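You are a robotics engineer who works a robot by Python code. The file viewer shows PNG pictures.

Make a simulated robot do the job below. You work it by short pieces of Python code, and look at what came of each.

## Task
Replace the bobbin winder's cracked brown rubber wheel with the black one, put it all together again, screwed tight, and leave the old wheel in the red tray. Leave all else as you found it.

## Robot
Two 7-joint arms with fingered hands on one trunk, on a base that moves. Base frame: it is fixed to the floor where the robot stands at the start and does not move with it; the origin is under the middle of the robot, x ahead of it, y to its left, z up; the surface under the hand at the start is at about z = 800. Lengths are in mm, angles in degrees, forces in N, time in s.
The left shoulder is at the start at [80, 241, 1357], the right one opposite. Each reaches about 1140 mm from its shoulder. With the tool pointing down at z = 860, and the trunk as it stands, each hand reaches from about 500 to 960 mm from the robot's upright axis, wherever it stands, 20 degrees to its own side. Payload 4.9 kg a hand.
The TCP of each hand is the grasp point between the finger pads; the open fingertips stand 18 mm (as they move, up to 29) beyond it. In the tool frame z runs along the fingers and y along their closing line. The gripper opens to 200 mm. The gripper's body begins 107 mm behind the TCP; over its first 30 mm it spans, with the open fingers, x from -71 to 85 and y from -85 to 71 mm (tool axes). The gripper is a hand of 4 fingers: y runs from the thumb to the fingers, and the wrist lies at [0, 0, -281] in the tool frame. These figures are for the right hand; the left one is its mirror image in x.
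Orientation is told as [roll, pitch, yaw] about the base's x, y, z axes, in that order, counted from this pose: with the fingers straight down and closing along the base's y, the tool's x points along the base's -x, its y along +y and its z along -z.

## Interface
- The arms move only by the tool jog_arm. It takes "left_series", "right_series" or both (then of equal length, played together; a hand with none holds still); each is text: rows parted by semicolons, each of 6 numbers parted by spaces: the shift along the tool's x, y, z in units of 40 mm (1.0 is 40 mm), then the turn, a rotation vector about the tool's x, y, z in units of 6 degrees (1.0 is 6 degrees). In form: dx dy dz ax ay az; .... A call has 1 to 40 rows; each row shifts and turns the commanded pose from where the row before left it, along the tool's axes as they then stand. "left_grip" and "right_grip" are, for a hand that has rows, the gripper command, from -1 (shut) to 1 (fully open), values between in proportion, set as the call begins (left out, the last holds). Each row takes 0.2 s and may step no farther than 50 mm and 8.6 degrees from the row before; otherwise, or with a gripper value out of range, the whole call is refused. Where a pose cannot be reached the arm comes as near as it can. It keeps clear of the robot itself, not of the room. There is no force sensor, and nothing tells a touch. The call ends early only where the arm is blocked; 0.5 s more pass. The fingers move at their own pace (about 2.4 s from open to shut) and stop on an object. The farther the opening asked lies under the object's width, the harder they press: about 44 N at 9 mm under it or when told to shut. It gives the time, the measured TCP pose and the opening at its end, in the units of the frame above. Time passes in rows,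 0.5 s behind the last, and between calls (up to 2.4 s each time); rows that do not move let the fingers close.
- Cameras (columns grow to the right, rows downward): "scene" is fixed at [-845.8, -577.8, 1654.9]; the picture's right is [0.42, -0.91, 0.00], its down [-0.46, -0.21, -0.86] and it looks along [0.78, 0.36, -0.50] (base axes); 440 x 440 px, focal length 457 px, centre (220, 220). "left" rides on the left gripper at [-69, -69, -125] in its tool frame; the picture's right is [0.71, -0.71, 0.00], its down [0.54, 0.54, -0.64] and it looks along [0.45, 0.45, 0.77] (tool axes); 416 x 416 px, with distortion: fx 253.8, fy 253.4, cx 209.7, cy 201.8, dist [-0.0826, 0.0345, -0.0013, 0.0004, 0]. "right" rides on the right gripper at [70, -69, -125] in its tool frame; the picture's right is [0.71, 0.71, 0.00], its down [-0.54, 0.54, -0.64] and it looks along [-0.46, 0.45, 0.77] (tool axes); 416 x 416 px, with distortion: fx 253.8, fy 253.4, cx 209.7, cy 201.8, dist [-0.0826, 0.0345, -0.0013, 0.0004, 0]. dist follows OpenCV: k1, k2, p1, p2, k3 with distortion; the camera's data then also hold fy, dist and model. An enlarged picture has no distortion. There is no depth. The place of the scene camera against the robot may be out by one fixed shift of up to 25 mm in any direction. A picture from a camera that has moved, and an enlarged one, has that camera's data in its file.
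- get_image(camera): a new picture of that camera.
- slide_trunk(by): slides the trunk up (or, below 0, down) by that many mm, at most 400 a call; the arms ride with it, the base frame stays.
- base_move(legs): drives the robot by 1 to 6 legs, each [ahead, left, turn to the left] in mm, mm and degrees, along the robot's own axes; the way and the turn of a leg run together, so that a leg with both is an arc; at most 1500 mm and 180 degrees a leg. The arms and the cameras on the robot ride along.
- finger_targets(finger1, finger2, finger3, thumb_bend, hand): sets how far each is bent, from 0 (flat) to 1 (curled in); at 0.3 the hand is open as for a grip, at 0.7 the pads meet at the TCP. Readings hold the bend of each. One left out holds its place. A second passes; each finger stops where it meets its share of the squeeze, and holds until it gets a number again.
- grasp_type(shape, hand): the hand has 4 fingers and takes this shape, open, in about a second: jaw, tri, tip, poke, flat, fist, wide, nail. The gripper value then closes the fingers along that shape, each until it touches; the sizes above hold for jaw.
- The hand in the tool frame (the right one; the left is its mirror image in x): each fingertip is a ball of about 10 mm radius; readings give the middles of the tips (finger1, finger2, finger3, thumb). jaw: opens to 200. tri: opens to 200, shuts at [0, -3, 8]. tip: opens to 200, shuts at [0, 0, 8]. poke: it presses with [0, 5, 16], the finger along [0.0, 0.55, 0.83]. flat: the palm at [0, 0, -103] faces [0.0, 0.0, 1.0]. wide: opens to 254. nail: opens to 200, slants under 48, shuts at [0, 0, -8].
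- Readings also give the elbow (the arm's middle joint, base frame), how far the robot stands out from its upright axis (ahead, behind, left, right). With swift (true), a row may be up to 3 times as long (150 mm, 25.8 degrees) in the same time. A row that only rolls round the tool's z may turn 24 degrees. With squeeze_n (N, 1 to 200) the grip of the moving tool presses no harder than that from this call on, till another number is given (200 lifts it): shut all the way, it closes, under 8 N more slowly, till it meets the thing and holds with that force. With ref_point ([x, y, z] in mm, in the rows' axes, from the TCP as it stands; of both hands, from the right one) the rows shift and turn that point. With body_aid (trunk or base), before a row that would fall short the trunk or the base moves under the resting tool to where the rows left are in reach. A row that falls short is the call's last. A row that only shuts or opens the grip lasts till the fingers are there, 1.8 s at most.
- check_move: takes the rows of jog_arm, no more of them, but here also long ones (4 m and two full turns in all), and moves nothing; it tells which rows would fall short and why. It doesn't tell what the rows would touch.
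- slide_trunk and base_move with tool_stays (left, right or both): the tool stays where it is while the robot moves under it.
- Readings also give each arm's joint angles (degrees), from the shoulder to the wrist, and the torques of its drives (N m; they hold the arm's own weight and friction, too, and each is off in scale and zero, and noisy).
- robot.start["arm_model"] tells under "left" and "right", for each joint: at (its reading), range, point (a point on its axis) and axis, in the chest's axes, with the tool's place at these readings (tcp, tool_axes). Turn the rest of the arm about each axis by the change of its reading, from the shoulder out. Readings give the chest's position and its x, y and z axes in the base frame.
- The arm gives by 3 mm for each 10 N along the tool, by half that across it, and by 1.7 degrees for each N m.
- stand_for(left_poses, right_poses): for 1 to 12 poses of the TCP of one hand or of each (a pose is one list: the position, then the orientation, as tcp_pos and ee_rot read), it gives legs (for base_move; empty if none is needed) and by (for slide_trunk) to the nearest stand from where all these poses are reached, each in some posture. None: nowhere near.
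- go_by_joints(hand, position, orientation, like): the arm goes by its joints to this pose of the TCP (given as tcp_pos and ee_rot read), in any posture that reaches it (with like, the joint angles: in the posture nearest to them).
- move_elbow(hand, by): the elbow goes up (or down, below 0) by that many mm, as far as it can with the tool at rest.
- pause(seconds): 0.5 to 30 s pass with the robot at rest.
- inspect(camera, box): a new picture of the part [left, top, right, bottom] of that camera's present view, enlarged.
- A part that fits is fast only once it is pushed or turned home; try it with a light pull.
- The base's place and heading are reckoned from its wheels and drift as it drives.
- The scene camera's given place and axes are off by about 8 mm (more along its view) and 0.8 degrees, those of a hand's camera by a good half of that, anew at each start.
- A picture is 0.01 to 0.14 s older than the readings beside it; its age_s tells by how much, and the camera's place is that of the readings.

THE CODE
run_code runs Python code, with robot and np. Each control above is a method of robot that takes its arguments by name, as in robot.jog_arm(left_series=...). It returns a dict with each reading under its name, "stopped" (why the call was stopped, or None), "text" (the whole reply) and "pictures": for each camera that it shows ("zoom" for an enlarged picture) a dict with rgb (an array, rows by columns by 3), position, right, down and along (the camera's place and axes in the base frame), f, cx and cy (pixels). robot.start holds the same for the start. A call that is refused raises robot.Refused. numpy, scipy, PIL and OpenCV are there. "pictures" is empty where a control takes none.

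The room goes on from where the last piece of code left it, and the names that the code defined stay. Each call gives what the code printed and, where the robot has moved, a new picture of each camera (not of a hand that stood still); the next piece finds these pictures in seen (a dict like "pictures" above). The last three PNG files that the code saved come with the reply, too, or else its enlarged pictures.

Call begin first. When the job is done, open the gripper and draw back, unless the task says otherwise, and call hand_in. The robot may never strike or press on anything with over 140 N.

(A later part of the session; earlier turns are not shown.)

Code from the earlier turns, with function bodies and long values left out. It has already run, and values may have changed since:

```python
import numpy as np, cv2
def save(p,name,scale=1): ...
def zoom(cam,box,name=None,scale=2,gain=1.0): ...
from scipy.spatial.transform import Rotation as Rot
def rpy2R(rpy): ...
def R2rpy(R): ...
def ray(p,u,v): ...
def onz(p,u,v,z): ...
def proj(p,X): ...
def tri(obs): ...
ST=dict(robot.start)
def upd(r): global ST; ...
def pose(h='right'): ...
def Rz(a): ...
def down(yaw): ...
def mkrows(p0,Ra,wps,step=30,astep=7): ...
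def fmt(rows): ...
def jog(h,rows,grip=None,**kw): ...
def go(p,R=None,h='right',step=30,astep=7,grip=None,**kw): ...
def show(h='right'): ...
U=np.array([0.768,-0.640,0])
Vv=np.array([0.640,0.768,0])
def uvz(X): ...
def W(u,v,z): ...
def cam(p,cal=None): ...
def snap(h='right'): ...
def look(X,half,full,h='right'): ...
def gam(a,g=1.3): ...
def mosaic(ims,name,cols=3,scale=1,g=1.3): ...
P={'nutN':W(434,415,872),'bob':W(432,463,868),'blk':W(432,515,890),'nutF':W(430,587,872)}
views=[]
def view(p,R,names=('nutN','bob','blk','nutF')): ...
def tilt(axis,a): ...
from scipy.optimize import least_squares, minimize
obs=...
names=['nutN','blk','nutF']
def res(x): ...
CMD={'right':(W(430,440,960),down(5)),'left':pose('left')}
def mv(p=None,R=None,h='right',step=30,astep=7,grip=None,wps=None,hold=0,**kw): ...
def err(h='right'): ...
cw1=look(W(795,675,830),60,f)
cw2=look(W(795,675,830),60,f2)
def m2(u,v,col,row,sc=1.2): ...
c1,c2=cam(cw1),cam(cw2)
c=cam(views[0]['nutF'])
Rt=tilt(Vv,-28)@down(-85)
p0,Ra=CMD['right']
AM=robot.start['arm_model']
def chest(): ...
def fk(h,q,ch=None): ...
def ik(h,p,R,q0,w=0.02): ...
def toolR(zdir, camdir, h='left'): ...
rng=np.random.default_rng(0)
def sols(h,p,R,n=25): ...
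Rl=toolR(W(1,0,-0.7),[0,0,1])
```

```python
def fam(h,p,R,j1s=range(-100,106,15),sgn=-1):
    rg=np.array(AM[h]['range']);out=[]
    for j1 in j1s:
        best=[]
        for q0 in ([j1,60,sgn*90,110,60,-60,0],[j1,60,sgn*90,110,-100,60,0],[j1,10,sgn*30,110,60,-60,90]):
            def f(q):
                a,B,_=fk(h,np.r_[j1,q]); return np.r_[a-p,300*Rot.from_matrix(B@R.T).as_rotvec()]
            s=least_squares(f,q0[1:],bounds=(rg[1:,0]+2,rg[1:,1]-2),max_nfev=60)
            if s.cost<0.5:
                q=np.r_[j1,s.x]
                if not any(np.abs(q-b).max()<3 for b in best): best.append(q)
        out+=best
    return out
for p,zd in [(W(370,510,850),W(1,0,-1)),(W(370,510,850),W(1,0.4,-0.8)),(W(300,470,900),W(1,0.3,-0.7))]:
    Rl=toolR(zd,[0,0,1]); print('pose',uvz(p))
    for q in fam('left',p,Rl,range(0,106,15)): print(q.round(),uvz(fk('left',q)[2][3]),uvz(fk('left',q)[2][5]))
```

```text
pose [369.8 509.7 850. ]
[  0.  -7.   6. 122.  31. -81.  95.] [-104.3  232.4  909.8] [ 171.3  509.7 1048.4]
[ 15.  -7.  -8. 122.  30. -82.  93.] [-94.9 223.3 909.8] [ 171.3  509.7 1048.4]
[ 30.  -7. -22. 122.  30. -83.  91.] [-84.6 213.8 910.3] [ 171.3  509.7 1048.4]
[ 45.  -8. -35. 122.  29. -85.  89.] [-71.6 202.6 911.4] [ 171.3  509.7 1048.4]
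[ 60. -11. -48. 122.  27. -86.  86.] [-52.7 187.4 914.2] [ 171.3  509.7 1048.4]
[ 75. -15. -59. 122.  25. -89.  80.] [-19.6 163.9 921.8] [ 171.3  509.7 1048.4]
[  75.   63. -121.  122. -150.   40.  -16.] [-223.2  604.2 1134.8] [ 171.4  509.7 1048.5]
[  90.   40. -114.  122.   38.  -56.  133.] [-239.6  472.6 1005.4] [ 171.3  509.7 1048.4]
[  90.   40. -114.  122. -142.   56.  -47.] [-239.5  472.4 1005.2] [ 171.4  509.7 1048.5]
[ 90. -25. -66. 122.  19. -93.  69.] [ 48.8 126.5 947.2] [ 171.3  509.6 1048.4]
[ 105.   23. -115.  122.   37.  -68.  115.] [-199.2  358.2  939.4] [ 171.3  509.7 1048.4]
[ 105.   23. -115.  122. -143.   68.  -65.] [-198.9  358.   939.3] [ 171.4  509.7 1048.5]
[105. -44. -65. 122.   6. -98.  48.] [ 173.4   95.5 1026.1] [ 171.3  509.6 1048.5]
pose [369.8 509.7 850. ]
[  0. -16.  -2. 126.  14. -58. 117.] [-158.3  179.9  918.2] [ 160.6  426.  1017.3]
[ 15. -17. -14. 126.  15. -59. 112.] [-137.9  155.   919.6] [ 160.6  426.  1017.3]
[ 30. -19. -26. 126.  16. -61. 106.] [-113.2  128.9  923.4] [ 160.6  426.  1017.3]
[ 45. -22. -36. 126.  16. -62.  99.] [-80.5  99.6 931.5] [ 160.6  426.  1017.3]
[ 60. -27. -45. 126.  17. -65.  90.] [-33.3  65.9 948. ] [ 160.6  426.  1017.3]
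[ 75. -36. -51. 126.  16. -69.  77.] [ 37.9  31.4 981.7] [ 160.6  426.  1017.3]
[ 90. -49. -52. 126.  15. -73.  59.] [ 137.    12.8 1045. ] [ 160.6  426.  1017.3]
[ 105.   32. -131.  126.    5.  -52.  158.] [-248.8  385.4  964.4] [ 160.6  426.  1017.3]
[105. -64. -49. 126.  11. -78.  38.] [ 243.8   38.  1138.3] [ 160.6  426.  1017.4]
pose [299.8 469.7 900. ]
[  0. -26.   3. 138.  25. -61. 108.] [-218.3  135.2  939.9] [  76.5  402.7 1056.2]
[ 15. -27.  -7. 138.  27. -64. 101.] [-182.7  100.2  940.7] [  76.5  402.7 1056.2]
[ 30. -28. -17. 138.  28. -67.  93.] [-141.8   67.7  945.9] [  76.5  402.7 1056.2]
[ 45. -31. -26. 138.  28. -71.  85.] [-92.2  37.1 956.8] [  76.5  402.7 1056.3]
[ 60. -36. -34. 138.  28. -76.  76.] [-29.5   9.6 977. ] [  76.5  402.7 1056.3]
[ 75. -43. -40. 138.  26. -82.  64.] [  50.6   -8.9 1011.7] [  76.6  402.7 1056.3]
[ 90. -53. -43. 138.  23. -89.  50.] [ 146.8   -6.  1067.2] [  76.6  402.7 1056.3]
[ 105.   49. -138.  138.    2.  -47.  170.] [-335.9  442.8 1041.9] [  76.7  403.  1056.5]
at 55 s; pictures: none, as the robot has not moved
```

```python
mv([580,-150,1040],down(-40)); show()
mv(h='left',grip=-0.7); show('left')
def spheres(h,q):
    p,R,pts=fk(h,q); sh,el,wr=pts[1],pts[3],pts[5]
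    out=[(sh+(el-sh)*t,72) for t in (0.5,0.75,1)]+[(el+(wr-el)*t,58) for t in (0.2,0.4,0.6,0.8,1)]
    out+=[(p+R@[0,0,z],r) for z,r in ((-220,55),(-140,75),(-90,80),(-45,82),(-10,45))]
    out.append((p+R@[-69 if h=='left' else 70,-69,-135],32))
    return np.array([o[0] for o in out]),np.array([o[1] for o in out])
def clear(q,h='left',other=None,detail=False):
    C,r=spheres(h,q)
    d={'wall':(685-C@Vv-r).min(),'back':(798-C@U-r).min()}
    du=np.maximum(100-C@U,0); dz=np.maximum(C[:,2]-880,0); d['table']=(np.hypot(du,dz)-r).min()
    d['trunk']=(np.hypot(np.maximum(np.hypot(C[:,0]+20,C[:,1])-150,0),np.maximum(C[:,2]-1600,0))-r)[1:].min()
    e=np.maximum(np.abs(C-[-30,0,1500])-[170,320,90],0); d['chest']=(np.linalg.norm(e,axis=1)-r)[2:].min()
    sh=fk(h,q)[2][1]; d['sh']=(np.linalg.norm(C-sh,axis=1)-r-75)[7:].min()
    if other is not None:
        d['other']=(np.linalg.norm(C[:,None]-other[0][None],axis=2)-r[:,None]-other[1][None]).min()
    return {k:round(v) for k,v in d.items()} if detail else min(d.values())
oth=spheres('right',ST['right_joint angles'])
qs=np.array(ST['left_joint angles']); print(clear(qs,other=oth,detail=True))
Rl=toolR(W(1,0,-0.8),[0,0,1])
for q in fam('left',W(270,480,980),Rl,range(75,106,10)): print(q.round(),uvz(fk('left',q)[2][3]),uvz(fk('left',q)[2][5]),clear(q,other=oth,detail=True))
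Rl=toolR(W(1,0,-1.5),[0,0,1])
for q in fam('left',W(200,480,960),Rl,range(75,106,10)): print(q.round(),uvz(fk('left',q)[2][3]),uvz(fk('left',q)[2][5]),clear(q,other=oth,detail=True))
```

```text
right [579.8, -152.5, 1041.7] [0.1, 0.0, -40.1] gap 180.6 J [46.8, 82.1, -88.9, 120.2, 83.4, -94.6, 23.2] elb [414.1, -532.3, 1294.5] t 57.3
left [202.2, 544.4, 1071.2] [-0.2, 0.2, 0.0] gap 27.5 J [1.3, 82.9, 87.3, 147.0, -88.4, -97.5, -58.1] elb [522.5, 292.3, 1302.8] t 61.0
{'wall': 54, 'back': 510, 'table': 297, 'trunk': 292, 'chest': 164, 'sh': 192, 'other': 316}
[  75.  -19.  -47.  144.   36. -108.   82.] [-15.8 143.1 922.1] [  50.7  479.7 1155.3] {'wall': 123, 'back': 481, 'table': 46, 'trunk': -66, 'chest': 270, 'sh': 213, 'other': 226}
[  85.  -23.  -54.  144.   33. -111.   77.] [ 22.1 130.3 933.5] [  50.7  479.7 1155.3] {'wall': 123, 'back': 481, 'table': 23, 'trunk': -72, 'chest': 270, 'sh': 213, 'other': 226}
[  85.   84. -126.  144. -162.   32.    6.] [-316.9  618.1 1287.3] [  51.6  480.1 1156. ] {'wall': -5, 'back': 481, 'table': 46, 'trunk': 290, 'chest': 226, 'sh': 213, 'other': 226}
[  95.   70. -121.  144. -144.   41.  -22.] [-356.8  552.9 1179.9] [  50.7  479.7 1155.4] {'wall': 60, 'back': 481, 'table': 46, 'trunk': 289, 'chest': 243, 'sh': 213, 'other': 226}
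[ 105.   54. -118.  144.   45.  -54.  138.] [-356.2  466.9 1075.4] [  50.6  479.7 1155.3] {'wall': 123, 'back': 481, 'table': 46, 'trunk': 282, 'chest': 255, 'sh': 213, 'other': 226}
[ 105.   54. -117.  144. -135.   54.  -42.] [-356.   466.8 1075.2] [  50.7  479.7 1155.4] {'wall': 123, 'back': 481, 'table': 46, 'trunk': 281, 'chest': 255, 'sh': 213, 'other': 226}
at 61 s; pictures: scene, right, left
```

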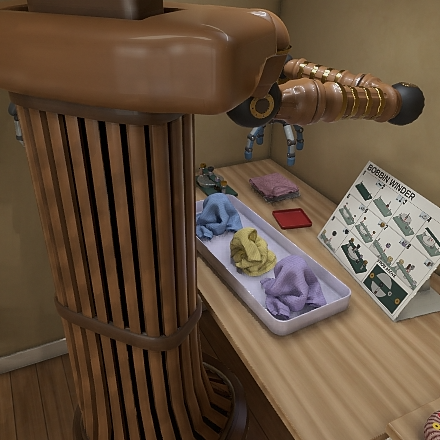

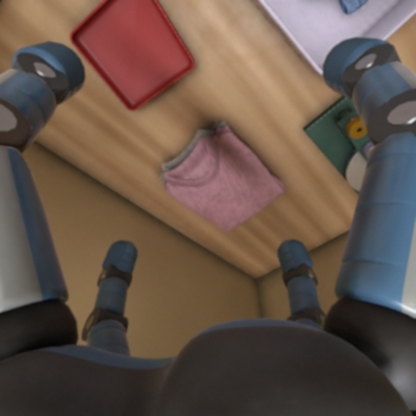

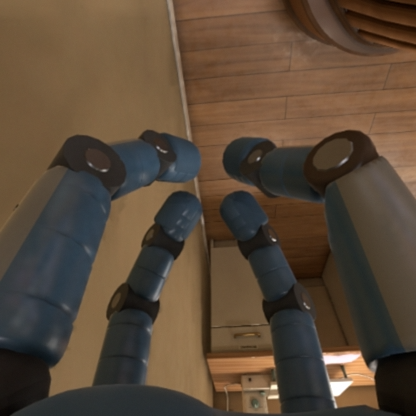

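```python
r=upd(robot.base_move(legs=[[-70,0,0],[0,0,35]])); print(r['text'])
CMD['right']=pose('right');CMD['left']=pose('left')
```

```text
time: 63.8
left_tcp_pos: [-224.9, 558.1, 1071.2]
left_ee_rot: [-0.2, 0.1, 35.7]
left_finger_gap: 29.9
left_shape: jaw
left_bend: [0.64, 0.64, 0.64, 0.64]
left_fingertips: [[-24.8, -0.1, 7.9], [0.0, 24.9, 8.3], [25.3, -0.1, 8.3], [-0.4, -25.5, 8.9]]
left_joint angles: [1.3, 82.9, 87.4, 147.0, -88.4, -97.5, -58.1]
left_joint torques: [1.33, 20.76, -8.69, 1.91, -0.12, -0.29, -0.13]
left_elbow: [183.8, 541.2, 1301.4]
right_tcp_pos: [489.3, 213.5, 1040.0]
right_ee_rot: [0.1, 0.0, -4.4]
right_finger_gap: 180.6
right_shape: jaw
right_bend: [0.34, 0.34, 0.34, 0.34]
right_fingertips: [[99.7, -0.3, 8.5], [-0.1, 100.0, 8.3], [-100.1, -0.1, 9.7], [-0.3, -99.6, 7.9]]
right_joint angles: [46.7, 82.1, -89.0, 120.2, 83.4, -94.7, 23.3]
right_joint torques: [-1.46, 23.5, 8.09, -1.74, -0.34, 0.06, 0.06]
right_elbow: [578.5, -195.1, 1292.9]
trunk travel left (down, up): [-372.0, 468.0]
robot x, y, heading: [-68.4, 0.1, 35.5]
stands out: [674.0, 300.0, 622.0, 614.0]
chest position: [-65.4, 2.9, 1354.7]
chest axes: [[0.8114, 0.5845, -0.0042], [-0.5845, 0.8114, 0.0003], [0.0035, 0.0022, 1.0]]
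at 64 s; pictures: scene, right, left
```

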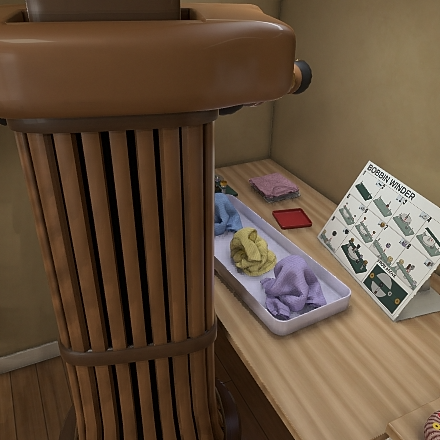

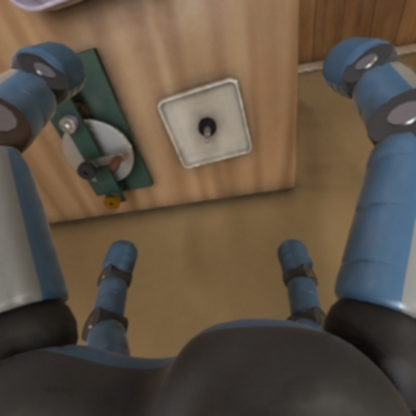

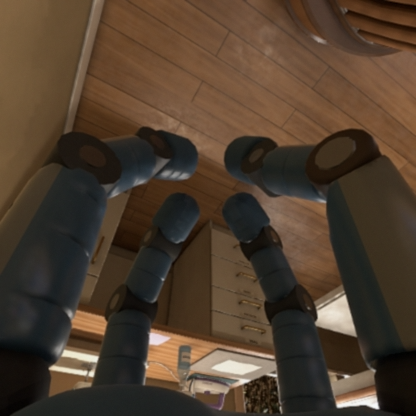

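```python
mv(W(520,300,1040),down(5)); show()
def clear(q,h='left',other=None,detail=False):
    C,r=spheres(h,q); cp,cR=chest(); L=(C-cp)@cR
    d={'wall':(680-C@Vv-r).min(),'back':(795-C@U-r).min()}
    du=np.maximum(110-C@U,0); dz=np.maximum(C[:,2]-880,0); d['table']=(np.hypot(du,dz)-r).min()
    d['trunk']=(np.hypot(np.maximum(np.hypot(L[:,0]+20,L[:,1])-160,0),np.maximum(L[:,2]-250,0))-r)[1:].min()
    e=np.maximum(np.abs(L-[-30,0,145])-[170,320,90],0); d['chest']=(np.linalg.norm(e,axis=1)-r)[2:].min()
    sh=fk(h,q)[2][1]; d['sh']=(np.linalg.norm(C-sh,axis=1)-r-75)[7:].min()
    if other is not None:
        d['other']=(np.linalg.norm(C[:,None]-other[0][None],axis=2)-r[:,None]-other[1][None]).min()
    return {k:round(v) for k,v in d.items()} if detail else min(d.values())
oth=spheres('right',ST['right_joint angles'])
qs=np.array(ST['left_joint angles']); print(clear(qs,other=oth,detail=True))
Rl=toolR(W(1,0,-1.0),[0,0,1])
for q in fam('left',W(200,470,980),Rl,range(0,106,15)): print(q.round(),uvz(fk('left',q)[2][3]),uvz(fk('left',q)[2][5]),clear(q,other=oth,detail=True))
```

```text
right [591.9, -103.4, 1040.1] [0.0, 0.0, 4.6] gap 180.6 J [90.2, 83.2, -91.0, 127.6, 83.8, -93.3, -21.7] elb [426.9, -484.8, 1302.9] t 67.4
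{'wall': 76, 'back': 927, 'table': 455, 'trunk': 277, 'chest': 161, 'sh': 192, 'other': 612}
[  0.  13. -23. 121.  39. -97. 102.] [-216.7  219.8  929.2] [   1.4  469.7 1178.4] {'wall': 128, 'back': 545, 'table': 50, 'trunk': 70, 'chest': 357, 'sh': 364, 'other': 235}
[   0.   13.  -23.  121. -141.   98.  -78.] [-216.7  220.   929.3] [   1.5  469.7 1178.5] {'wall': 128, 'back': 545, 'table': 50, 'trunk': 70, 'chest': 357, 'sh': 364, 'other': 235}
[ 15.  15. -41. 121.  42. -95. 105.] [-241.1  239.   933.4] [   1.4  469.7 1178.4] {'wall': 128, 'back': 545, 'table': 50, 'trunk': 92, 'chest': 359, 'sh': 364, 'other': 235}
[  15.   15.  -41.  121. -138.   95.  -75.] [-241.1  239.2  933.4] [   1.5  469.7 1178.5] {'wall': 128, 'back': 545, 'table': 50, 'trunk': 92, 'chest': 359, 'sh': 364, 'other': 235}
[ 30.  21. -60. 121.  46. -89. 111.] [-280.   272.4  946. ] [   1.4  469.7 1178.4] {'wall': 128, 'back': 545, 'table': 50, 'trunk': 130, 'chest': 360, 'sh': 364, 'other': 235}
[  30.   97. -120.  121. -136.   20.    0.] [-351.4  530.6 1387.8] [   1.5  469.7 1178.5] {'wall': 77, 'back': 545, 'table': 50, 'trunk': 316, 'chest': 285, 'sh': 364, 'other': 235}
[ 105.  -23. -116.  121.   21. -110.   79.] [-75.  130.5 952.2] [   1.4  469.7 1178.4] {'wall': 128, 'back': 545, 'table': 50, 'trunk': -39, 'chest': 337, 'sh': 364, 'other': 235}
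[ 105.  -23. -115.  121. -159.  110. -101.] [-74.7 130.5 952.3] [   1.5  469.8 1178.5] {'wall': 128, 'back': 545, 'table': 50, 'trunk': -39, 'chest': 337, 'sh': 364, 'other': 235}
at 67 s; pictures: scene, right
```

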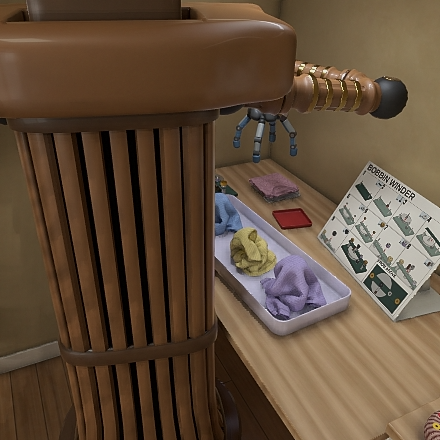

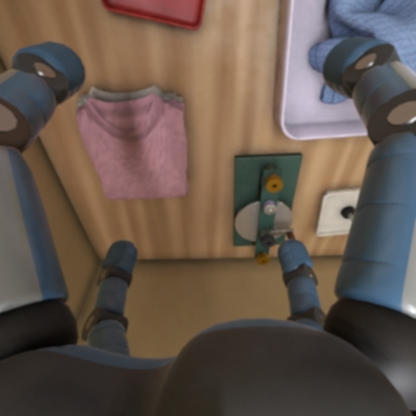

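```python
qg,e=ik('left',W(170,470,1000),Rl,np.array([38,50,-95,121,70,-65,130]),w=0.05); print(qg.round(),e,clear(qg,other=oth,detail=True),uvz(fk('left',qg)[2][3]))
def seg(a,b,n=12): return min(clear(a+(b-a)*t,other=oth) for t in np.linspace(0,1,n))
print(seg(qs,qg))
for t in np.linspace(0,1,13):
    q=qs+(qg-qs)*t; print(q.round(),uvz(fk('left',q)[0]),clear(q,other=oth,detail=True))
```

```text
[ 47.  53. -92. 125.  60. -64. 132.] 0.010859071835871911 {'wall': 128, 'back': 575, 'table': 70, 'trunk': 279, 'chest': 329, 'sh': 341, 'other': 258} [-423.5  412.3 1085.3]
-81.27891483493431
[  1.  83.  88. 147. -88. -98. -58.] [-529.1  281.7 1073.5] {'wall': 76, 'back': 927, 'table': 455, 'trunk': 277, 'chest': 161, 'sh': 192, 'other': 612}
[  5.  80.  73. 145. -76. -95. -42.] [-652.6  319.9 1174. ] {'wall': 74, 'back': 955, 'table': 465, 'trunk': 285, 'chest': 159, 'sh': 205, 'other': 625}
[  9.  78.  58. 143. -64. -92. -26.] [-727.7  358.6 1319.7] {'wall': 74, 'back': 980, 'table': 474, 'trunk': 292, 'chest': 158, 'sh': 218, 'other': 636}
[ 13.  75.  43. 141. -51. -89. -10.] [-736.8  404.8 1483. ] {'wall': 76, 'back': 996, 'table': 482, 'trunk': 298, 'chest': 146, 'sh': 231, 'other': 645}
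[ 16.  73.  28. 140. -39. -86.   5.] [-676.6  463.1 1631.4] {'wall': 80, 'back': 1006, 'table': 487, 'trunk': 302, 'chest': 128, 'sh': 244, 'other': 654}
[ 20.  70.  13. 138. -26. -84.  21.] [-557.9  532.8 1734.7] {'wall': 86, 'back': 1016, 'table': 491, 'trunk': 304, 'chest': 131, 'sh': 256, 'other': 661}
[ 24.  68.  -2. 136. -14. -81.  37.] [-401.9  606.5 1771.8] {'wall': 26, 'back': 1025, 'table': 493, 'trunk': 296, 'chest': 161, 'sh': 269, 'other': 667}
[ 28.  65. -17. 134.  -2. -78.  53.] [-234.4  670.9 1735.2] {'wall': -34, 'back': 902, 'table': 494, 'trunk': 301, 'chest': 208, 'sh': 281, 'other': 673}
[ 32.  63. -32. 132.  11. -75.  68.] [ -79.9  711.1 1631.8] {'wall': -73, 'back': 796, 'table': 495, 'trunk': 303, 'chest': 250, 'sh': 293, 'other': 574}
[ 36.  60. -47. 130.  23. -72.  84.] [  43.2  714.  1480.7] {'wall': -79, 'back': 696, 'table': 495, 'trunk': 300, 'chest': 270, 'sh': 305, 'other': 472}
[ 39.  58. -62. 128.  35. -70. 100.] [ 125.4  672.7 1307.8] {'wall': -47, 'back': 620, 'table': 360, 'trunk': 295, 'chest': 291, 'sh': 318, 'other': 397}
[ 43.  55. -77. 126.  48. -67. 116.] [ 165.6  588.3 1140.2] {'wall': 25, 'back': 581, 'table': 204, 'trunk': 288, 'chest': 310, 'sh': 330, 'other': 316}
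[ 47.  53. -92. 125.  60. -64. 132.] [ 169.9  469.7 1000. ] {'wall': 128, 'back': 575, 'table': 70, 'trunk': 279, 'chest': 329, 'sh': 341, 'other': 258}
at 67 s; pictures: none, as the robot has not moved
```

```python
qg2=qg.copy(); qg2[4]-=180; qg2[5]*=-1; qg2[6]-=180
for t in np.linspace(0,1,13):
    q=qs+(qg2-qs)*t; print(q.round(),uvz(fk('left',q)[0]),clear(q,other=oth,detail=True))
```

```text
[  1.  83.  88. 147. -88. -98. -58.] [-529.1  281.7 1073.5] {'wall': 76, 'back': 927, 'table': 455, 'trunk': 277, 'chest': 161, 'sh': 192, 'other': 612}
[  5.  80.  73. 145. -91. -84. -57.] [-641.2  230.9 1172. ] {'wall': 74, 'back': 955, 'table': 465, 'trunk': 285, 'chest': 159, 'sh': 205, 'other': 625}
[  9.  78.  58. 143. -94. -71. -56.] [-708.1  184.5 1316.8] {'wall': 74, 'back': 980, 'table': 474, 'trunk': 292, 'chest': 158, 'sh': 218, 'other': 636}
[ 13.  75.  43. 141. -96. -57. -55.] [-712.3  155.6 1487.6] {'wall': 76, 'back': 996, 'table': 482, 'trunk': 298, 'chest': 146, 'sh': 231, 'other': 645}
[ 16.  73.  28. 140. -99. -44. -55.] [-648.   155.5 1655.5] {'wall': 80, 'back': 1006, 'table': 487, 'trunk': 302, 'chest': 128, 'sh': 244, 'other': 654}
[  20.   70.   13.  138. -101.  -30.  -54.] [-522.4  189.9 1789.3] {'wall': 86, 'back': 1016, 'table': 491, 'trunk': 292, 'chest': 118, 'sh': 256, 'other': 661}
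[  24.   68.   -2.  136. -104.  -17.  -53.] [-354.7  255.7 1861.7] {'wall': 93, 'back': 1025, 'table': 493, 'trunk': 263, 'chest': 136, 'sh': 269, 'other': 667}
[  28.   65.  -17.  134. -107.   -3.  -52.] [-171.9  341.4 1855.7] {'wall': 103, 'back': 895, 'table': 494, 'trunk': 254, 'chest': 189, 'sh': 281, 'other': 673}
[  32.   63.  -32.  132. -109.   10.  -52.] [  -2.8  428.7 1768.7] {'wall': 116, 'back': 743, 'table': 495, 'trunk': 271, 'chest': 250, 'sh': 293, 'other': 560}
[  36.   60.  -47.  130. -112.   24.  -51.] [ 127.3  497.7 1612.7] {'wall': 102, 'back': 625, 'table': 495, 'trunk': 300, 'chest': 270, 'sh': 305, 'other': 406}
[  39.   58.  -62.  128. -115.   37.  -50.] [ 201.7  531.6 1411.9] {'wall': 72, 'back': 556, 'table': 446, 'trunk': 295, 'chest': 291, 'sh': 318, 'other': 298}
[  43.   55.  -77.  126. -117.   51.  -49.] [ 214.4  521.8 1197.4] {'wall': 81, 'back': 540, 'table': 252, 'trunk': 288, 'chest': 310, 'sh': 329, 'other': 256}
[  47.   53.  -92.  125. -120.   64.  -48.] [169.8 469.7 999.9] {'wall': 128, 'back': 575, 'table': 70, 'trunk': 279, 'chest': 329, 'sh': 341, 'other': 258}
at 67 s; pictures: none, as the robot has not moved
```

```python
def goq(h,q):
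    p,R,_=fk(h,q)
    r=upd(robot.go_by_joints(hand=h,position=[float(x) for x in p],orientation=[float(x) for x in R2rpy(R)],like=[float(x) for x in q]))
    CMD[h]=(p,R); show(h); return r
ims=[]
for t in np.linspace(0,1,13)[1:5]:
    r=goq('left',qs+(qg2-qs)*t); ims.append(snap('left'))
    if r.get('stopped') or np.abs(np.array(ST['left_joint angles'])-(qs+(qg2-qs)*t)).max()>15: print(r['text']); break
mosaic(ims,'a.png',2)
```

```text
left [-343.7, 586.7, 1173.1] [20.0, 15.5, 40.7] gap 29.9 J [5.9, 79.7, 71.5, 145.5, -91.1, -85.3, -58.0] elb [159.8, 563.2, 1286.3] t 68.8
left [-425.5, 595.9, 1313.6] [43.5, 28.6, 53.2] gap 29.9 J [10.0, 77.4, 57.3, 143.5, -92.8, -71.6, -57.3] elb [142.4, 582.2, 1280.7] t 70.8
left [-447.9, 575.3, 1485.9] [73.3, 34.7, 73.9] gap 29.9 J [-13.7, 112.2, 62.3, 141.6, -146.5, -13.1, -13.5] elb [217.9, 426.5, 1538.9] t 73.7
time: 73.7
left_tcp_pos: [-447.9, 575.3, 1485.9]
left_ee_rot: [73.3, 34.7, 73.9]
left_finger_gap: 29.9
left_shape: jaw
left_bend: [0.64, 0.64, 0.64, 0.64]
left_fingertips: [[-24.8, -0.1, 7.9], [0.0, 24.9, 8.3], [25.3, -0.1, 8.3], [-0.4, -25.5, 8.9]]
left_joint angles: [-13.7, 112.2, 62.3, 141.6, -146.5, -13.1, -13.5]
left_joint torques: [1.8, 16.25, -8.1, -6.88, -0.21, 1.64, -0.24]
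left_elbow: [217.9, 426.5, 1538.9]
right_tcp_pos: [591.4, -103.6, 1039.4]
right_ee_rot: [0.0, 0.0, 4.6]
right_finger_gap: 180.6
right_shape: jaw
right_bend: [0.34, 0.34, 0.34, 0.34]
right_fingertips: [[99.7, -0.3, 8.5], [-0.1, 100.0, 8.3], [-100.1, -0.1, 9.7], [-0.3, -99.6, 7.9]]
right_joint angles: [90.2, 83.6, -90.9, 127.7, 84.2, -93.1, -21.6]
right_joint torques: [-1.57, 22.6, 7.07, -1.63, -0.41, 0.07, 0.2]
right_elbow: [429.8, -485.4, 1302.4]
trunk travel left (down, up): [-372.0, 468.0]
robot x, y, heading: [-68.4, 0.1, 35.4]
stands out: [581.0, 300.0, 724.0, 770.0]
chest position: [-65.6, 1.2, 1353.6]
chest axes: [[0.8118, 0.584, -0.0029], [-0.584, 0.8118, 0.0013], [0.0032, 0.0006, 1.0]]
at 74 s; pictures: scene, left, a.png
```

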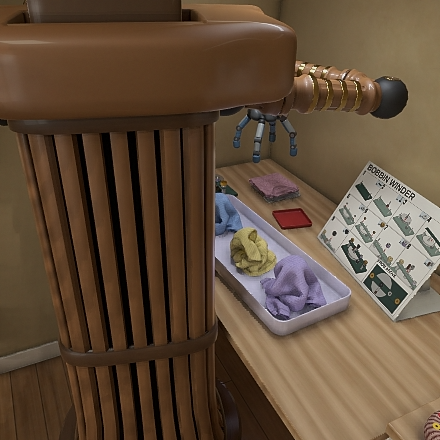

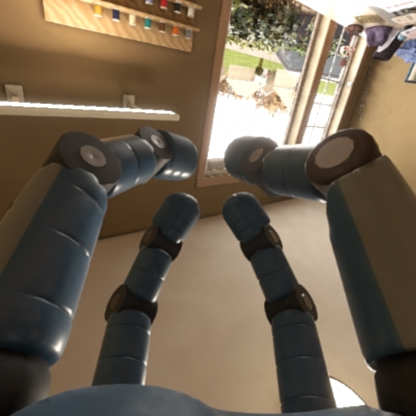

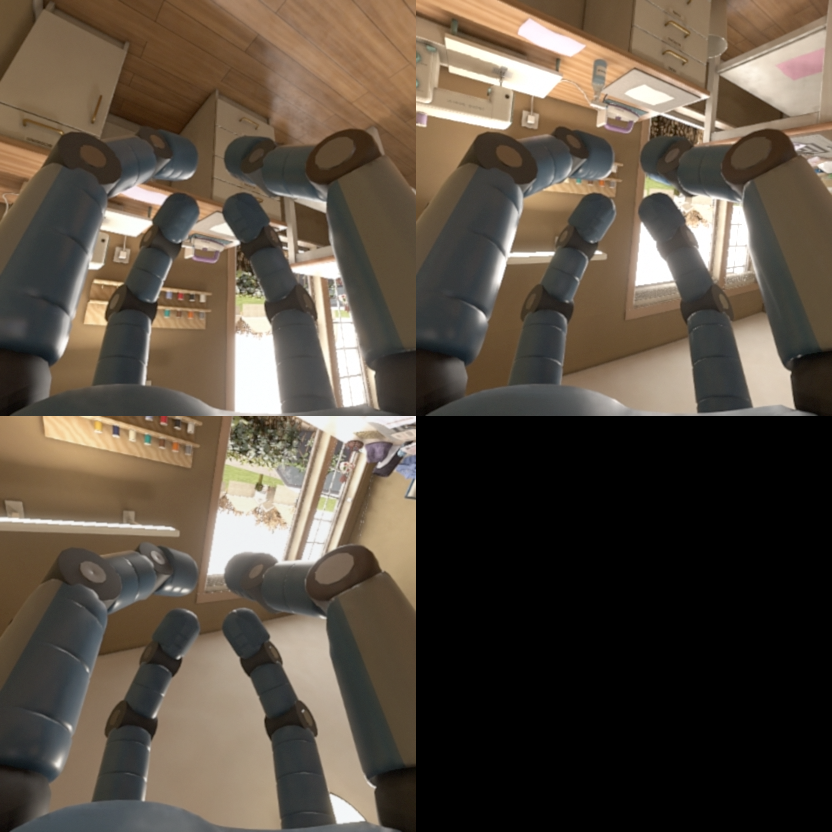

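```python
ims=[]
for t in np.linspace(0,1,13)[4:9]:
    r=goq('left',qs+(qg2-qs)*t); ims.append(snap('left'))
    if r.get('stopped'): print(r['text']); break
mosaic(ims,'a.png',3)
```

```text
left [-397.6, 534.8, 1652.8] [104.3, 31.1, 96.1] gap 29.9 J [-27.7, 116.4, 55.8, 140.1, -73.0, 26.1, -93.3] elb [237.2, 331.9, 1572.1] t 77.1
Traceback (most recent call last):
  File "code25", line 3, in <module>
    r=goq('left',qs+(qg2-qs)*t); ims.append(snap('left'))
  File "code24", line 3, in goq
    r=upd(robot.go_by_joints(hand=h,position=[float(x) for x in p],orientation=[float(x) for x in R2rpy(R)],like=[float(x) for x in q]))
          ~~~~~~~~~~~~~~~~~~^^^^^^^^^^^^^^^^^^^^^^^^^^^^^^^^^^^^^^^^^^^^^^^^^^^^^^^^^^^^^^^^^^^^^^^^^^^^^^^^^^^^^^^^^^^^^^^^^^^^^^^^^^^
Refused: it found no way there; nothing moved
at 77 s; pictures: scene, left
```

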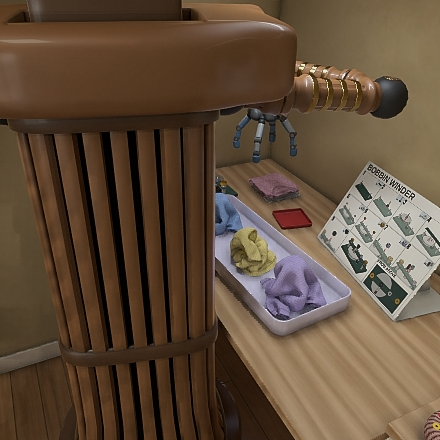

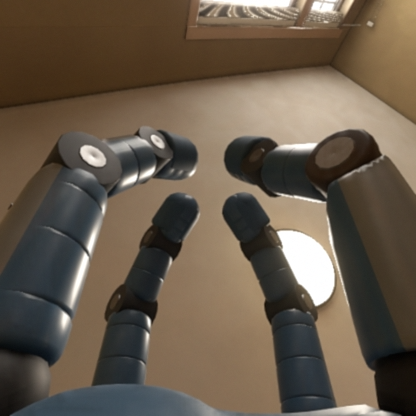

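```python
CMD['left']=pose('left')
p0,Ra=CMD['left']
wps=[fk('left',qs+(qg2-qs)*t)[:2] for t in np.linspace(0,1,13)[5:]]
for k in (1,2,3,4,8):
    rows=mkrows(p0,Ra,wps[:k],step=400,astep=60)
    print(k,robot.check_move(left_series=fmt(rows))['text'])
```

```text
1 every row is in reach
left fingertips at the last pose, as now bent (base frame): [[-296.0, 498.0, 1784.0], [-274.0, 489.0, 1811.0], [-277.0, 455.0, 1801.0], [-298.0, 465.0, 1774.0]]
2 every row is in reach
left fingertips at the last pose, as now bent (base frame): [[-126.0, 441.0, 1867.0], [-95.0, 431.0, 1881.0], [-99.0, 398.0, 1868.0], [-130.0, 408.0, 1855.0]]
3 every row is in reach
left fingertips at the last pose, as now bent (base frame): [[73.0, 388.0, 1871.0], [108.0, 381.0, 1869.0], [100.0, 349.0, 1855.0], [66.0, 356.0, 1858.0]]
4 every row is in reach
left fingertips at the last pose, as now bent (base frame): [[266.0, 344.0, 1791.0], [297.0, 341.0, 1774.0], [286.0, 310.0, 1760.0], [256.0, 313.0, 1778.0]]
8 every row is in reach
left fingertips at the last pose, as now bent (base frame): [[461.0, 255.0, 1008.0], [442.0, 271.0, 983.0], [419.0, 243.0, 983.0], [439.0, 227.0, 1008.0]]
at 77 s; pictures: scene
```

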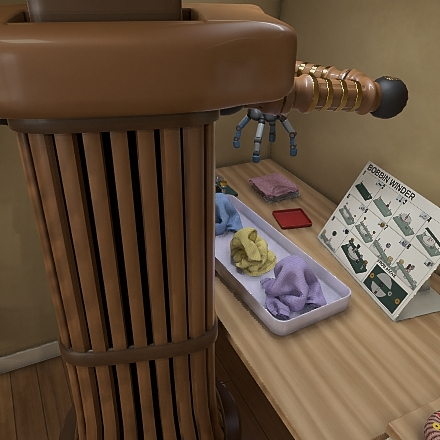

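```python
r=upd(robot.move_elbow(hand='left',by=-250)); show('left'); print(r['text'].split('\n')[8:10])
CMD['left']=pose('left')
ims=[]
for w in wps[:3]:
    r=mv(w[0],w[1],h='left',step=45); show('left'); print(uvz(np.array(ST['left_elbow']))); ims.append(snap('left'))
mosaic(ims,'a.png',3)
```

```text
left [-397.8, 534.8, 1652.7] [104.3, 31.1, 96.1] gap 29.9 J [-12.8, 97.6, 49.2, 140.3, 5.8, 8.7, -167.2] elb [246.8, 443.8, 1442.3] t 79.6
['left_joint torques: [1.12, 20.03, -8.05, -6.78, -0.35, -1.78, -0.14]', 'left_elbow: [246.8, 443.8, 1442.3]']
left [-282.0, 477.9, 1787.7] [129.0, 18.9, 112.8] gap 29.9 J [-6.1, 81.8, 34.0, 138.9, -11.3, 7.2, -150.4] elb [233.4, 482.1, 1329.6] t 81.0
[-129.3  519.6 1329.6]
left [-109.6, 419.4, 1858.5] [148.9, 1.6, 122.2] gap 29.9 J [6.9, 68.9, 12.6, 137.4, -16.2, 4.0, -145.9] elb [165.9, 543.3, 1236.9] t 82.5
[-220.3  523.4 1236.9]
left [86.1, 370.7, 1855.0] [166.4, -17.7, 124.8] gap 29.9 J [23.9, 63.8, -13.5, 135.4, -19.9, 0.3, -141.1] elb [75.6, 600.1, 1203.6] t 83.9
[-326.   509.3 1203.6]
at 84 s; pictures: scene, left, a.png
```

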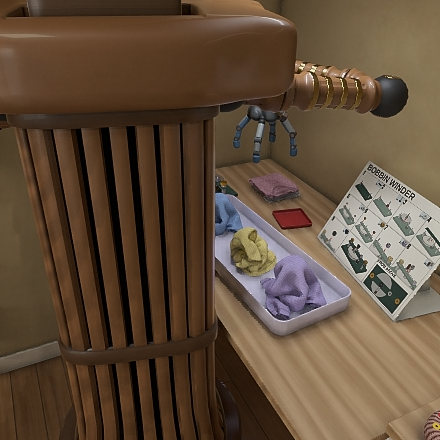

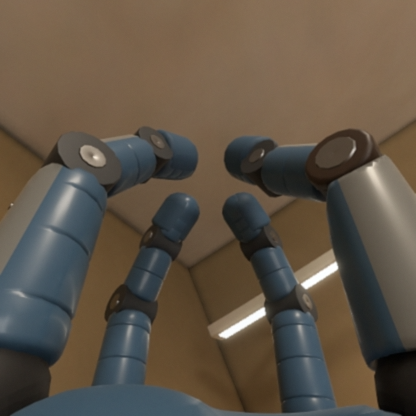

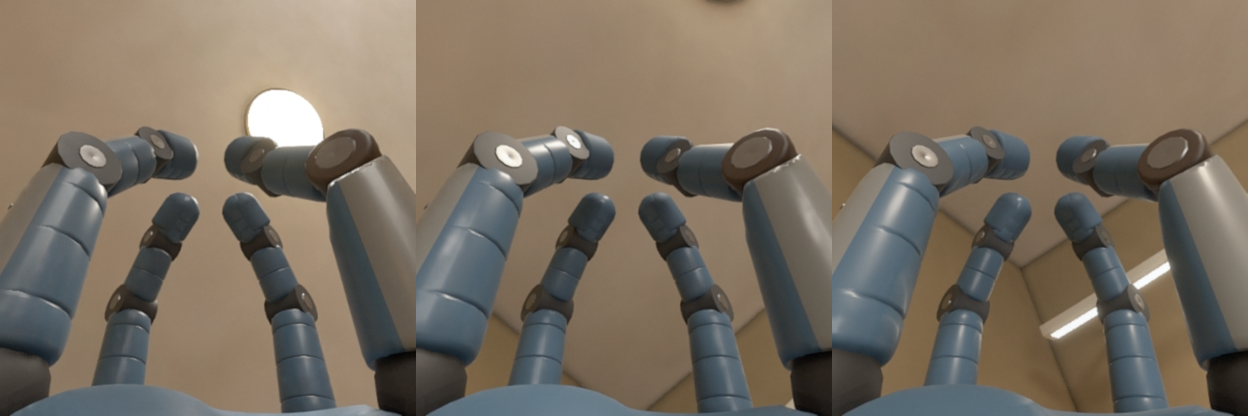

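```python
ims=[]
for w in wps[3:]:
    r=mv(w[0],w[1],h='left',step=45); show('left'); print(uvz(np.array(ST['left_elbow']))); ims.append(snap('left'))
    if r.get('stopped') or 'out of reach' in r['text']: break
mosaic(ims,'a.png',3)
```

```text
left [273.4, 329.8, 1769.0] [-174.0, -37.6, 120.1] gap 29.9 J [40.7, 68.5, -41.4, 133.3, -20.4, -4.4, -137.3] elb [-15.8, 650.0, 1227.8] t 85.9
[-428.1  489.1 1227.8]
left [421.8, 301.3, 1613.9] [-144.1, -54.0, 101.5] gap 29.9 J [49.6, 80.0, -65.4, 130.7, -18.6, -8.2, -133.7] elb [-68.7, 682.8, 1300.9] t 87.5
[-489.8  480.4 1300.9]
left [504.6, 279.0, 1415.3] [-97.8, -59.0, 64.2] gap 29.9 J [49.3, 92.9, -86.6, 128.4, -12.8, -11.3, -132.6] elb [-64.6, 683.9, 1389.8] t 89.6
[-487.3  483.9 1389.8]
left [501.7, 264.4, 1201.5] [-57.6, -48.6, 31.0] gap 29.9 J [41.5, 103.9, -107.9, 126.9, -4.7, -13.1, -132.8] elb [-12.5, 659.5, 1459.8] t 91.1
[-431.7  498.5 1459.8]
left [435.2, 251.0, 1002.0] [-35.5, -30.2, 15.5] gap 29.9 J [25.9, 110.8, -130.2, 125.5, 3.4, -13.6, -130.3] elb [83.5, 607.0, 1495.2] t 92.6
[-324.4  519.6 1495.2]
at 93 s; pictures: scene, left, a.png
```

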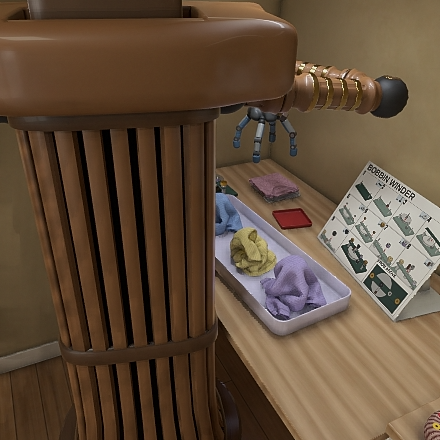

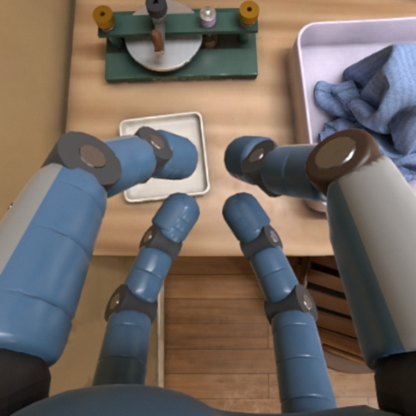

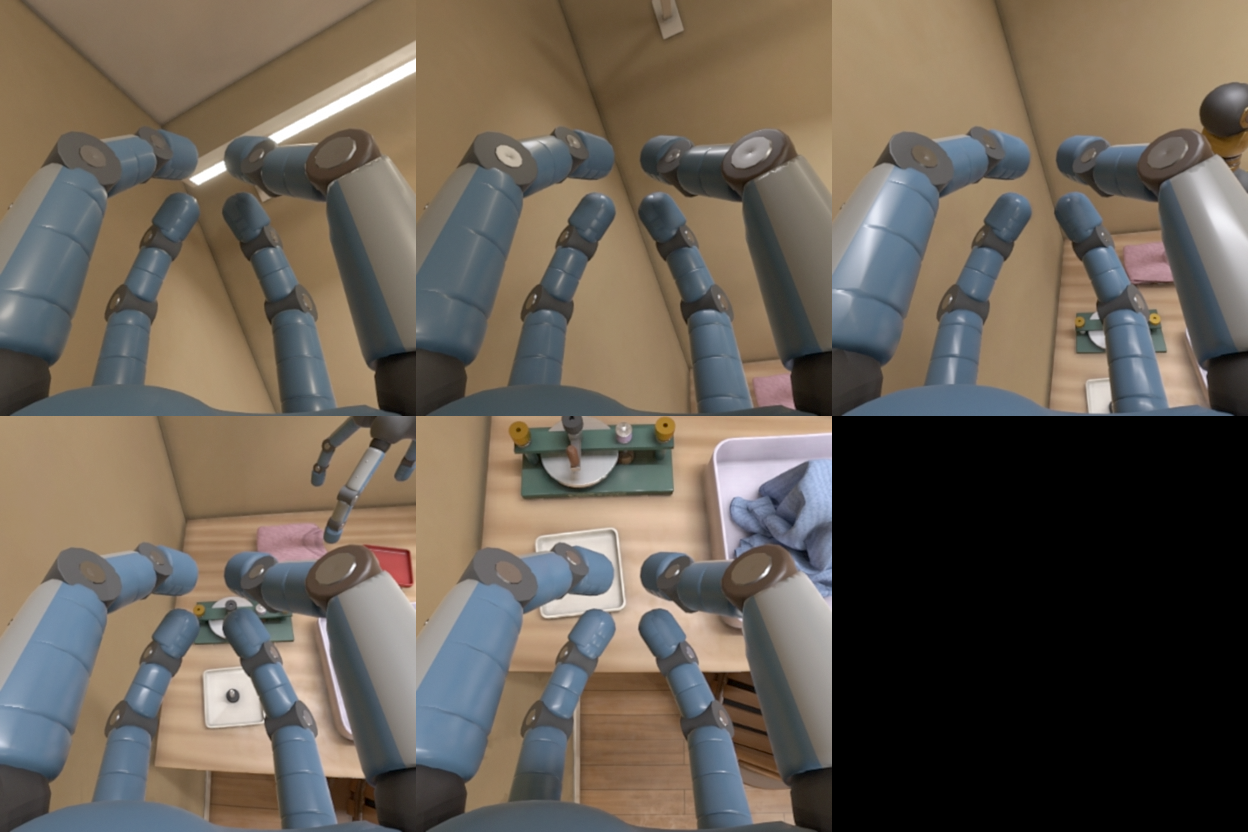

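```python
c=cam(ims[3])
print('wheel',uvz(onz(c,233,694-416,800)),'tray',[uvz(onz(c,u,v-416,805)) for u,v in [(205,669),(258,667),(264,725),(204,728)]],'edge',uvz(onz(c,250,772-416,791)))
c=cam(ims[4])
print('tray',[uvz(onz(c,u-416,v-416,805)) for u,v in [(536,537),(618,528),(627,610),(540,618)]],'edge',uvz(onz(c,640-416,672-416,791)),'bin',uvz(onz(c,710-416,450-416,850)),uvz(onz(c,726-416,600-416,850)))
p0,Ra=CMD['left']
for cd in (Vv,-Vv,[0,0,1]):
    Rv=toolR(W(1,0,-0.15),cd)
    rows=mkrows(p0,Ra,[(W(170,450,980),Rv)],step=400,astep=60)
    print(robot.check_move(left_series=fmt(rows))['text'])
    q,e=ik('left',W(170,450,920),Rv,np.array([40,60,-90,120,0,-30,-100]),w=0.1); print(q.round(),e)
```

```text
wheel [250.1 533.1 800. ] tray [array([301.4, 594.9, 805. ]), array([307.6, 480.6, 805. ]), array([190.7, 471.7, 805. ]), array([180.2, 588.5, 805. ])] edge [107.6 498.8 791. ]
tray [array([303. , 603.9, 805. ]), array([316.6, 483.5, 805. ]), array([195.8, 469.4, 805. ]), array([183.5, 592.4, 805. ])] edge [107.9 450.  791. ] bin [409.4 359.1 850. ] [203.9 346.3 850. ]
every row is in reach
left fingertips at the last pose, as now bent (base frame): [[438.0, 248.0, 966.0], [416.0, 221.0, 966.0], [420.0, 218.0, 1001.0], [442.0, 245.0, 1001.0]]
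[  58.   58. -125.  111.    4.    9.  -95.] 0.15825666631388036
every row is in reach
left fingertips at the last pose, as now bent (base frame): [[420.0, 218.0, 1001.0], [442.0, 245.0, 1001.0], [438.0, 248.0, 966.0], [416.0, 221.0, 966.0]]
[  34.   82. -143.  111.  -93.  -39. -158.] 0.2635240731958601
every row is in reach
left fingertips at the last pose, as now bent (base frame): [[442.0, 245.0, 1001.0], [438.0, 248.0, 966.0], [416.0, 221.0, 966.0], [420.0, 218.0, 1001.0]]
[  62.   53. -123.  111.  -36.   11. -148.] 0.3230905856642036
at 93 s; pictures: scene
```

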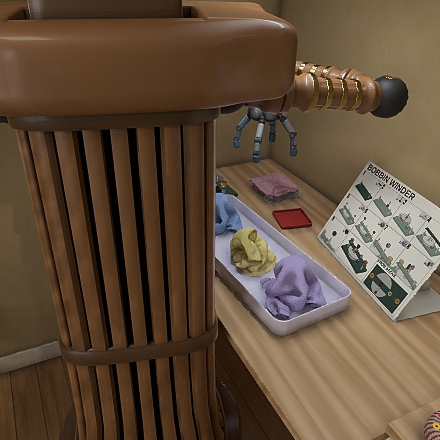

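```python
def lview(a,e=0): # tool z turned a degrees toward the wall, pitched e degrees down
    return toolR(W(np.cos(np.radians(a)),np.sin(np.radians(a)),-np.tan(np.radians(e))),W(-np.sin(np.radians(a)),np.cos(np.radians(a)),0))
r=mv(W(180,470,990),lview(25,8),h='left',step=45); show('left')
r=mv(W(190,470,915),lview(25,8),h='left',grip=0.6); show('left'); print(uvz(np.array(ST['left_elbow'])))
fl=snap('left')
L={n:look(X,40,fl,'left') for n,X in dict(nutN=W(430,418,840),bob=W(429,476,835),blk=W(427,530,850),nutF=W(425,600,840)).items()}
def rot90(p,k=1): return np.rot90(p['rgb'],k)
mosaic([rot90(L[k]) for k in ('nutF','blk','bob','nutN')],'a.png',2,1.4,1.4)
```

```text
left [444.8, 245.5, 994.8] [-79.1, 44.6, 83.1] gap 29.9 J [77.7, 34.7, -125.9, 126.8, 1.6, -23.0, -108.8] elb [-206.7, 471.5, 975.2] t 96.2
left [451.8, 238.1, 920.2] [-79.1, 44.5, 83.0] gap 107.3 J [81.2, 31.4, -131.4, 117.3, -4.1, -14.0, -107.6] elb [-212.9, 442.2, 963.3] t 97.2
[-446.5  203.4  963.3]
at 97 s; pictures: scene, left, a.png
```

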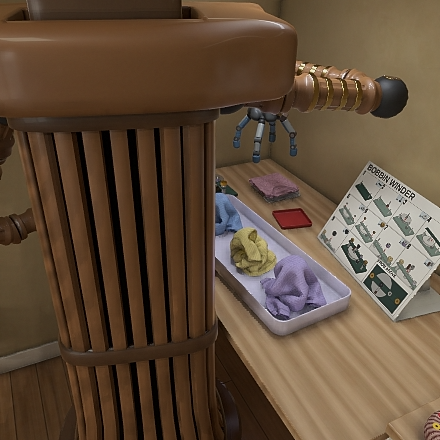

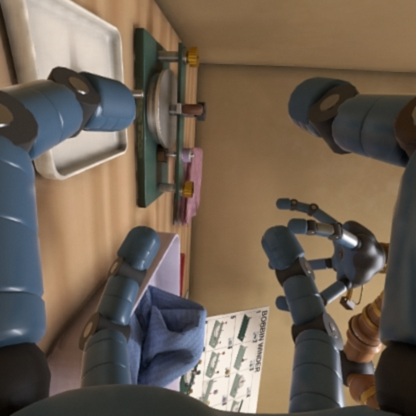

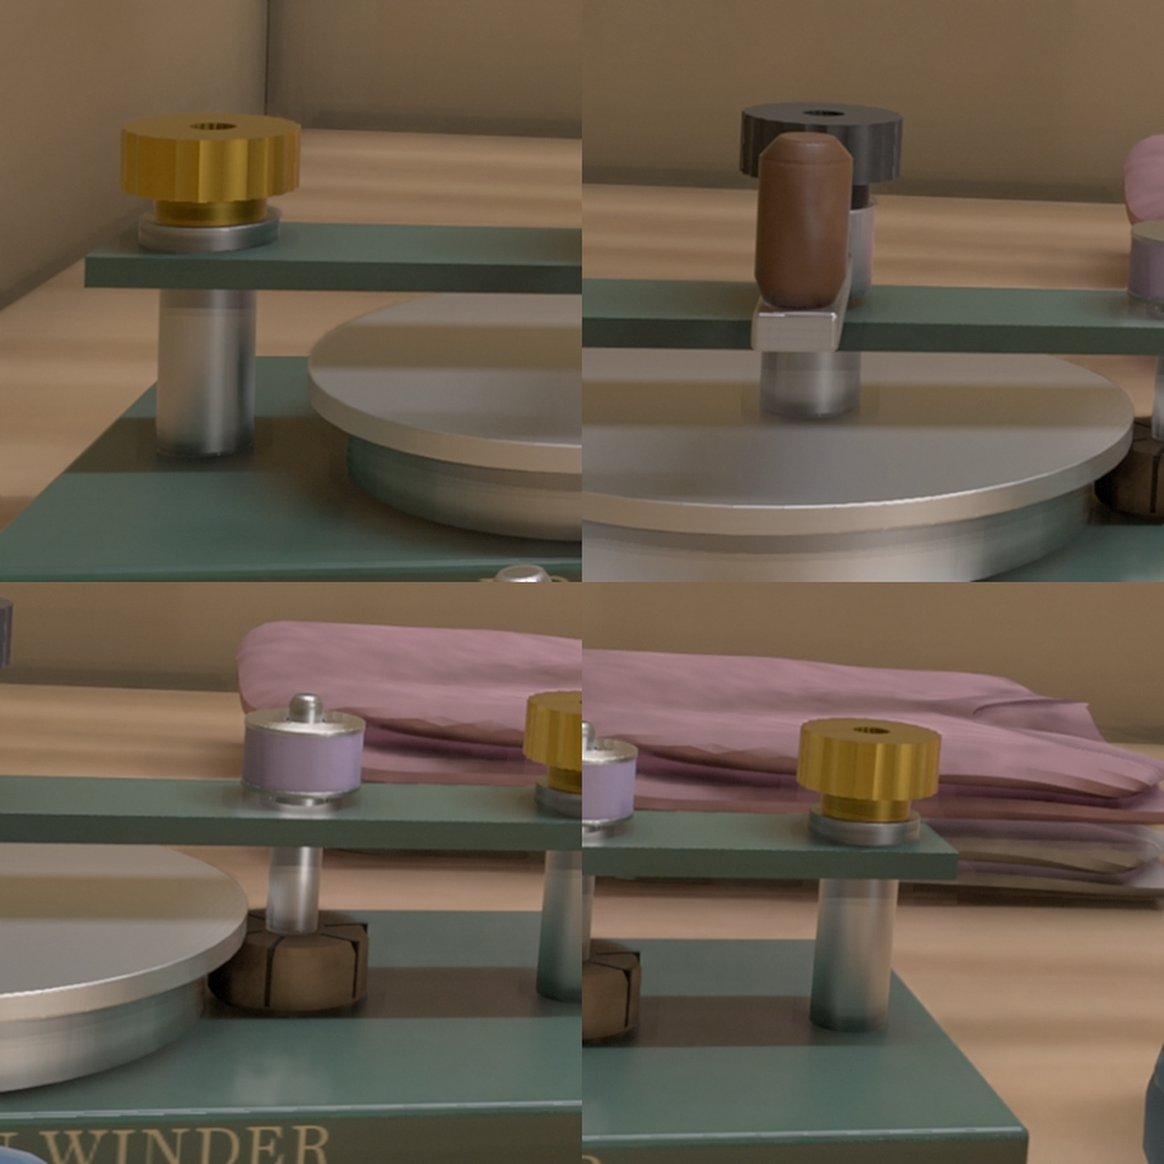

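```python
old_views=list(views); old_obs=list(obs); views=[]
mv(W(430,420,1000),down(5),grip=0.7)
def view2(p,R,names=('nutN','blk','nutF')):
    mv(p,R); mv(hold=1); show()
    f=snap(); d={'full':f}
    for n in names: d[n]=look(P[n],20,f)
    views.append(d); return d
view2(W(430,490,960),down(5))
view2(W(430,510,960),down(-85))
view2(W(430,480,960),down(-175))
mv(W(430,490,960),down(-40))
view2(W(430,510,960),down(95))
mosaic([d[k] for d in views for k in names],'a.png',3)
```

```text
right [643.4, 101.1, 962.2] [0.0, -0.1, 4.8] gap 169.2 J [61.9, 77.8, -94.9, 108.2, 76.7, -89.1, -12.0] elb [546.6, -304.2, 1259.7] t 101.0
right [655.5, 117.2, 959.4] [-0.2, 0.2, -85.1] gap 169.2 J [59.6, 70.0, -87.7, 104.5, 71.2, -96.8, 74.1] elb [534.4, -282.1, 1205.0] t 104.5
right [637.5, 93.4, 959.9] [-0.2, -0.2, -175.1] gap 169.2 J [62.7, 62.3, -83.0, 109.4, 65.5, -104.7, 162.6] elb [510.0, -292.4, 1152.4] t 108.0
right [656.0, 116.9, 959.5] [0.3, 0.1, 95.0] gap 169.2 J [58.5, 84.4, -99.8, 104.7, 82.0, -82.1, -102.0] elb [560.5, -282.7, 1308.0] t 117.4
at 117 s; pictures: scene, right, left, a.png
```

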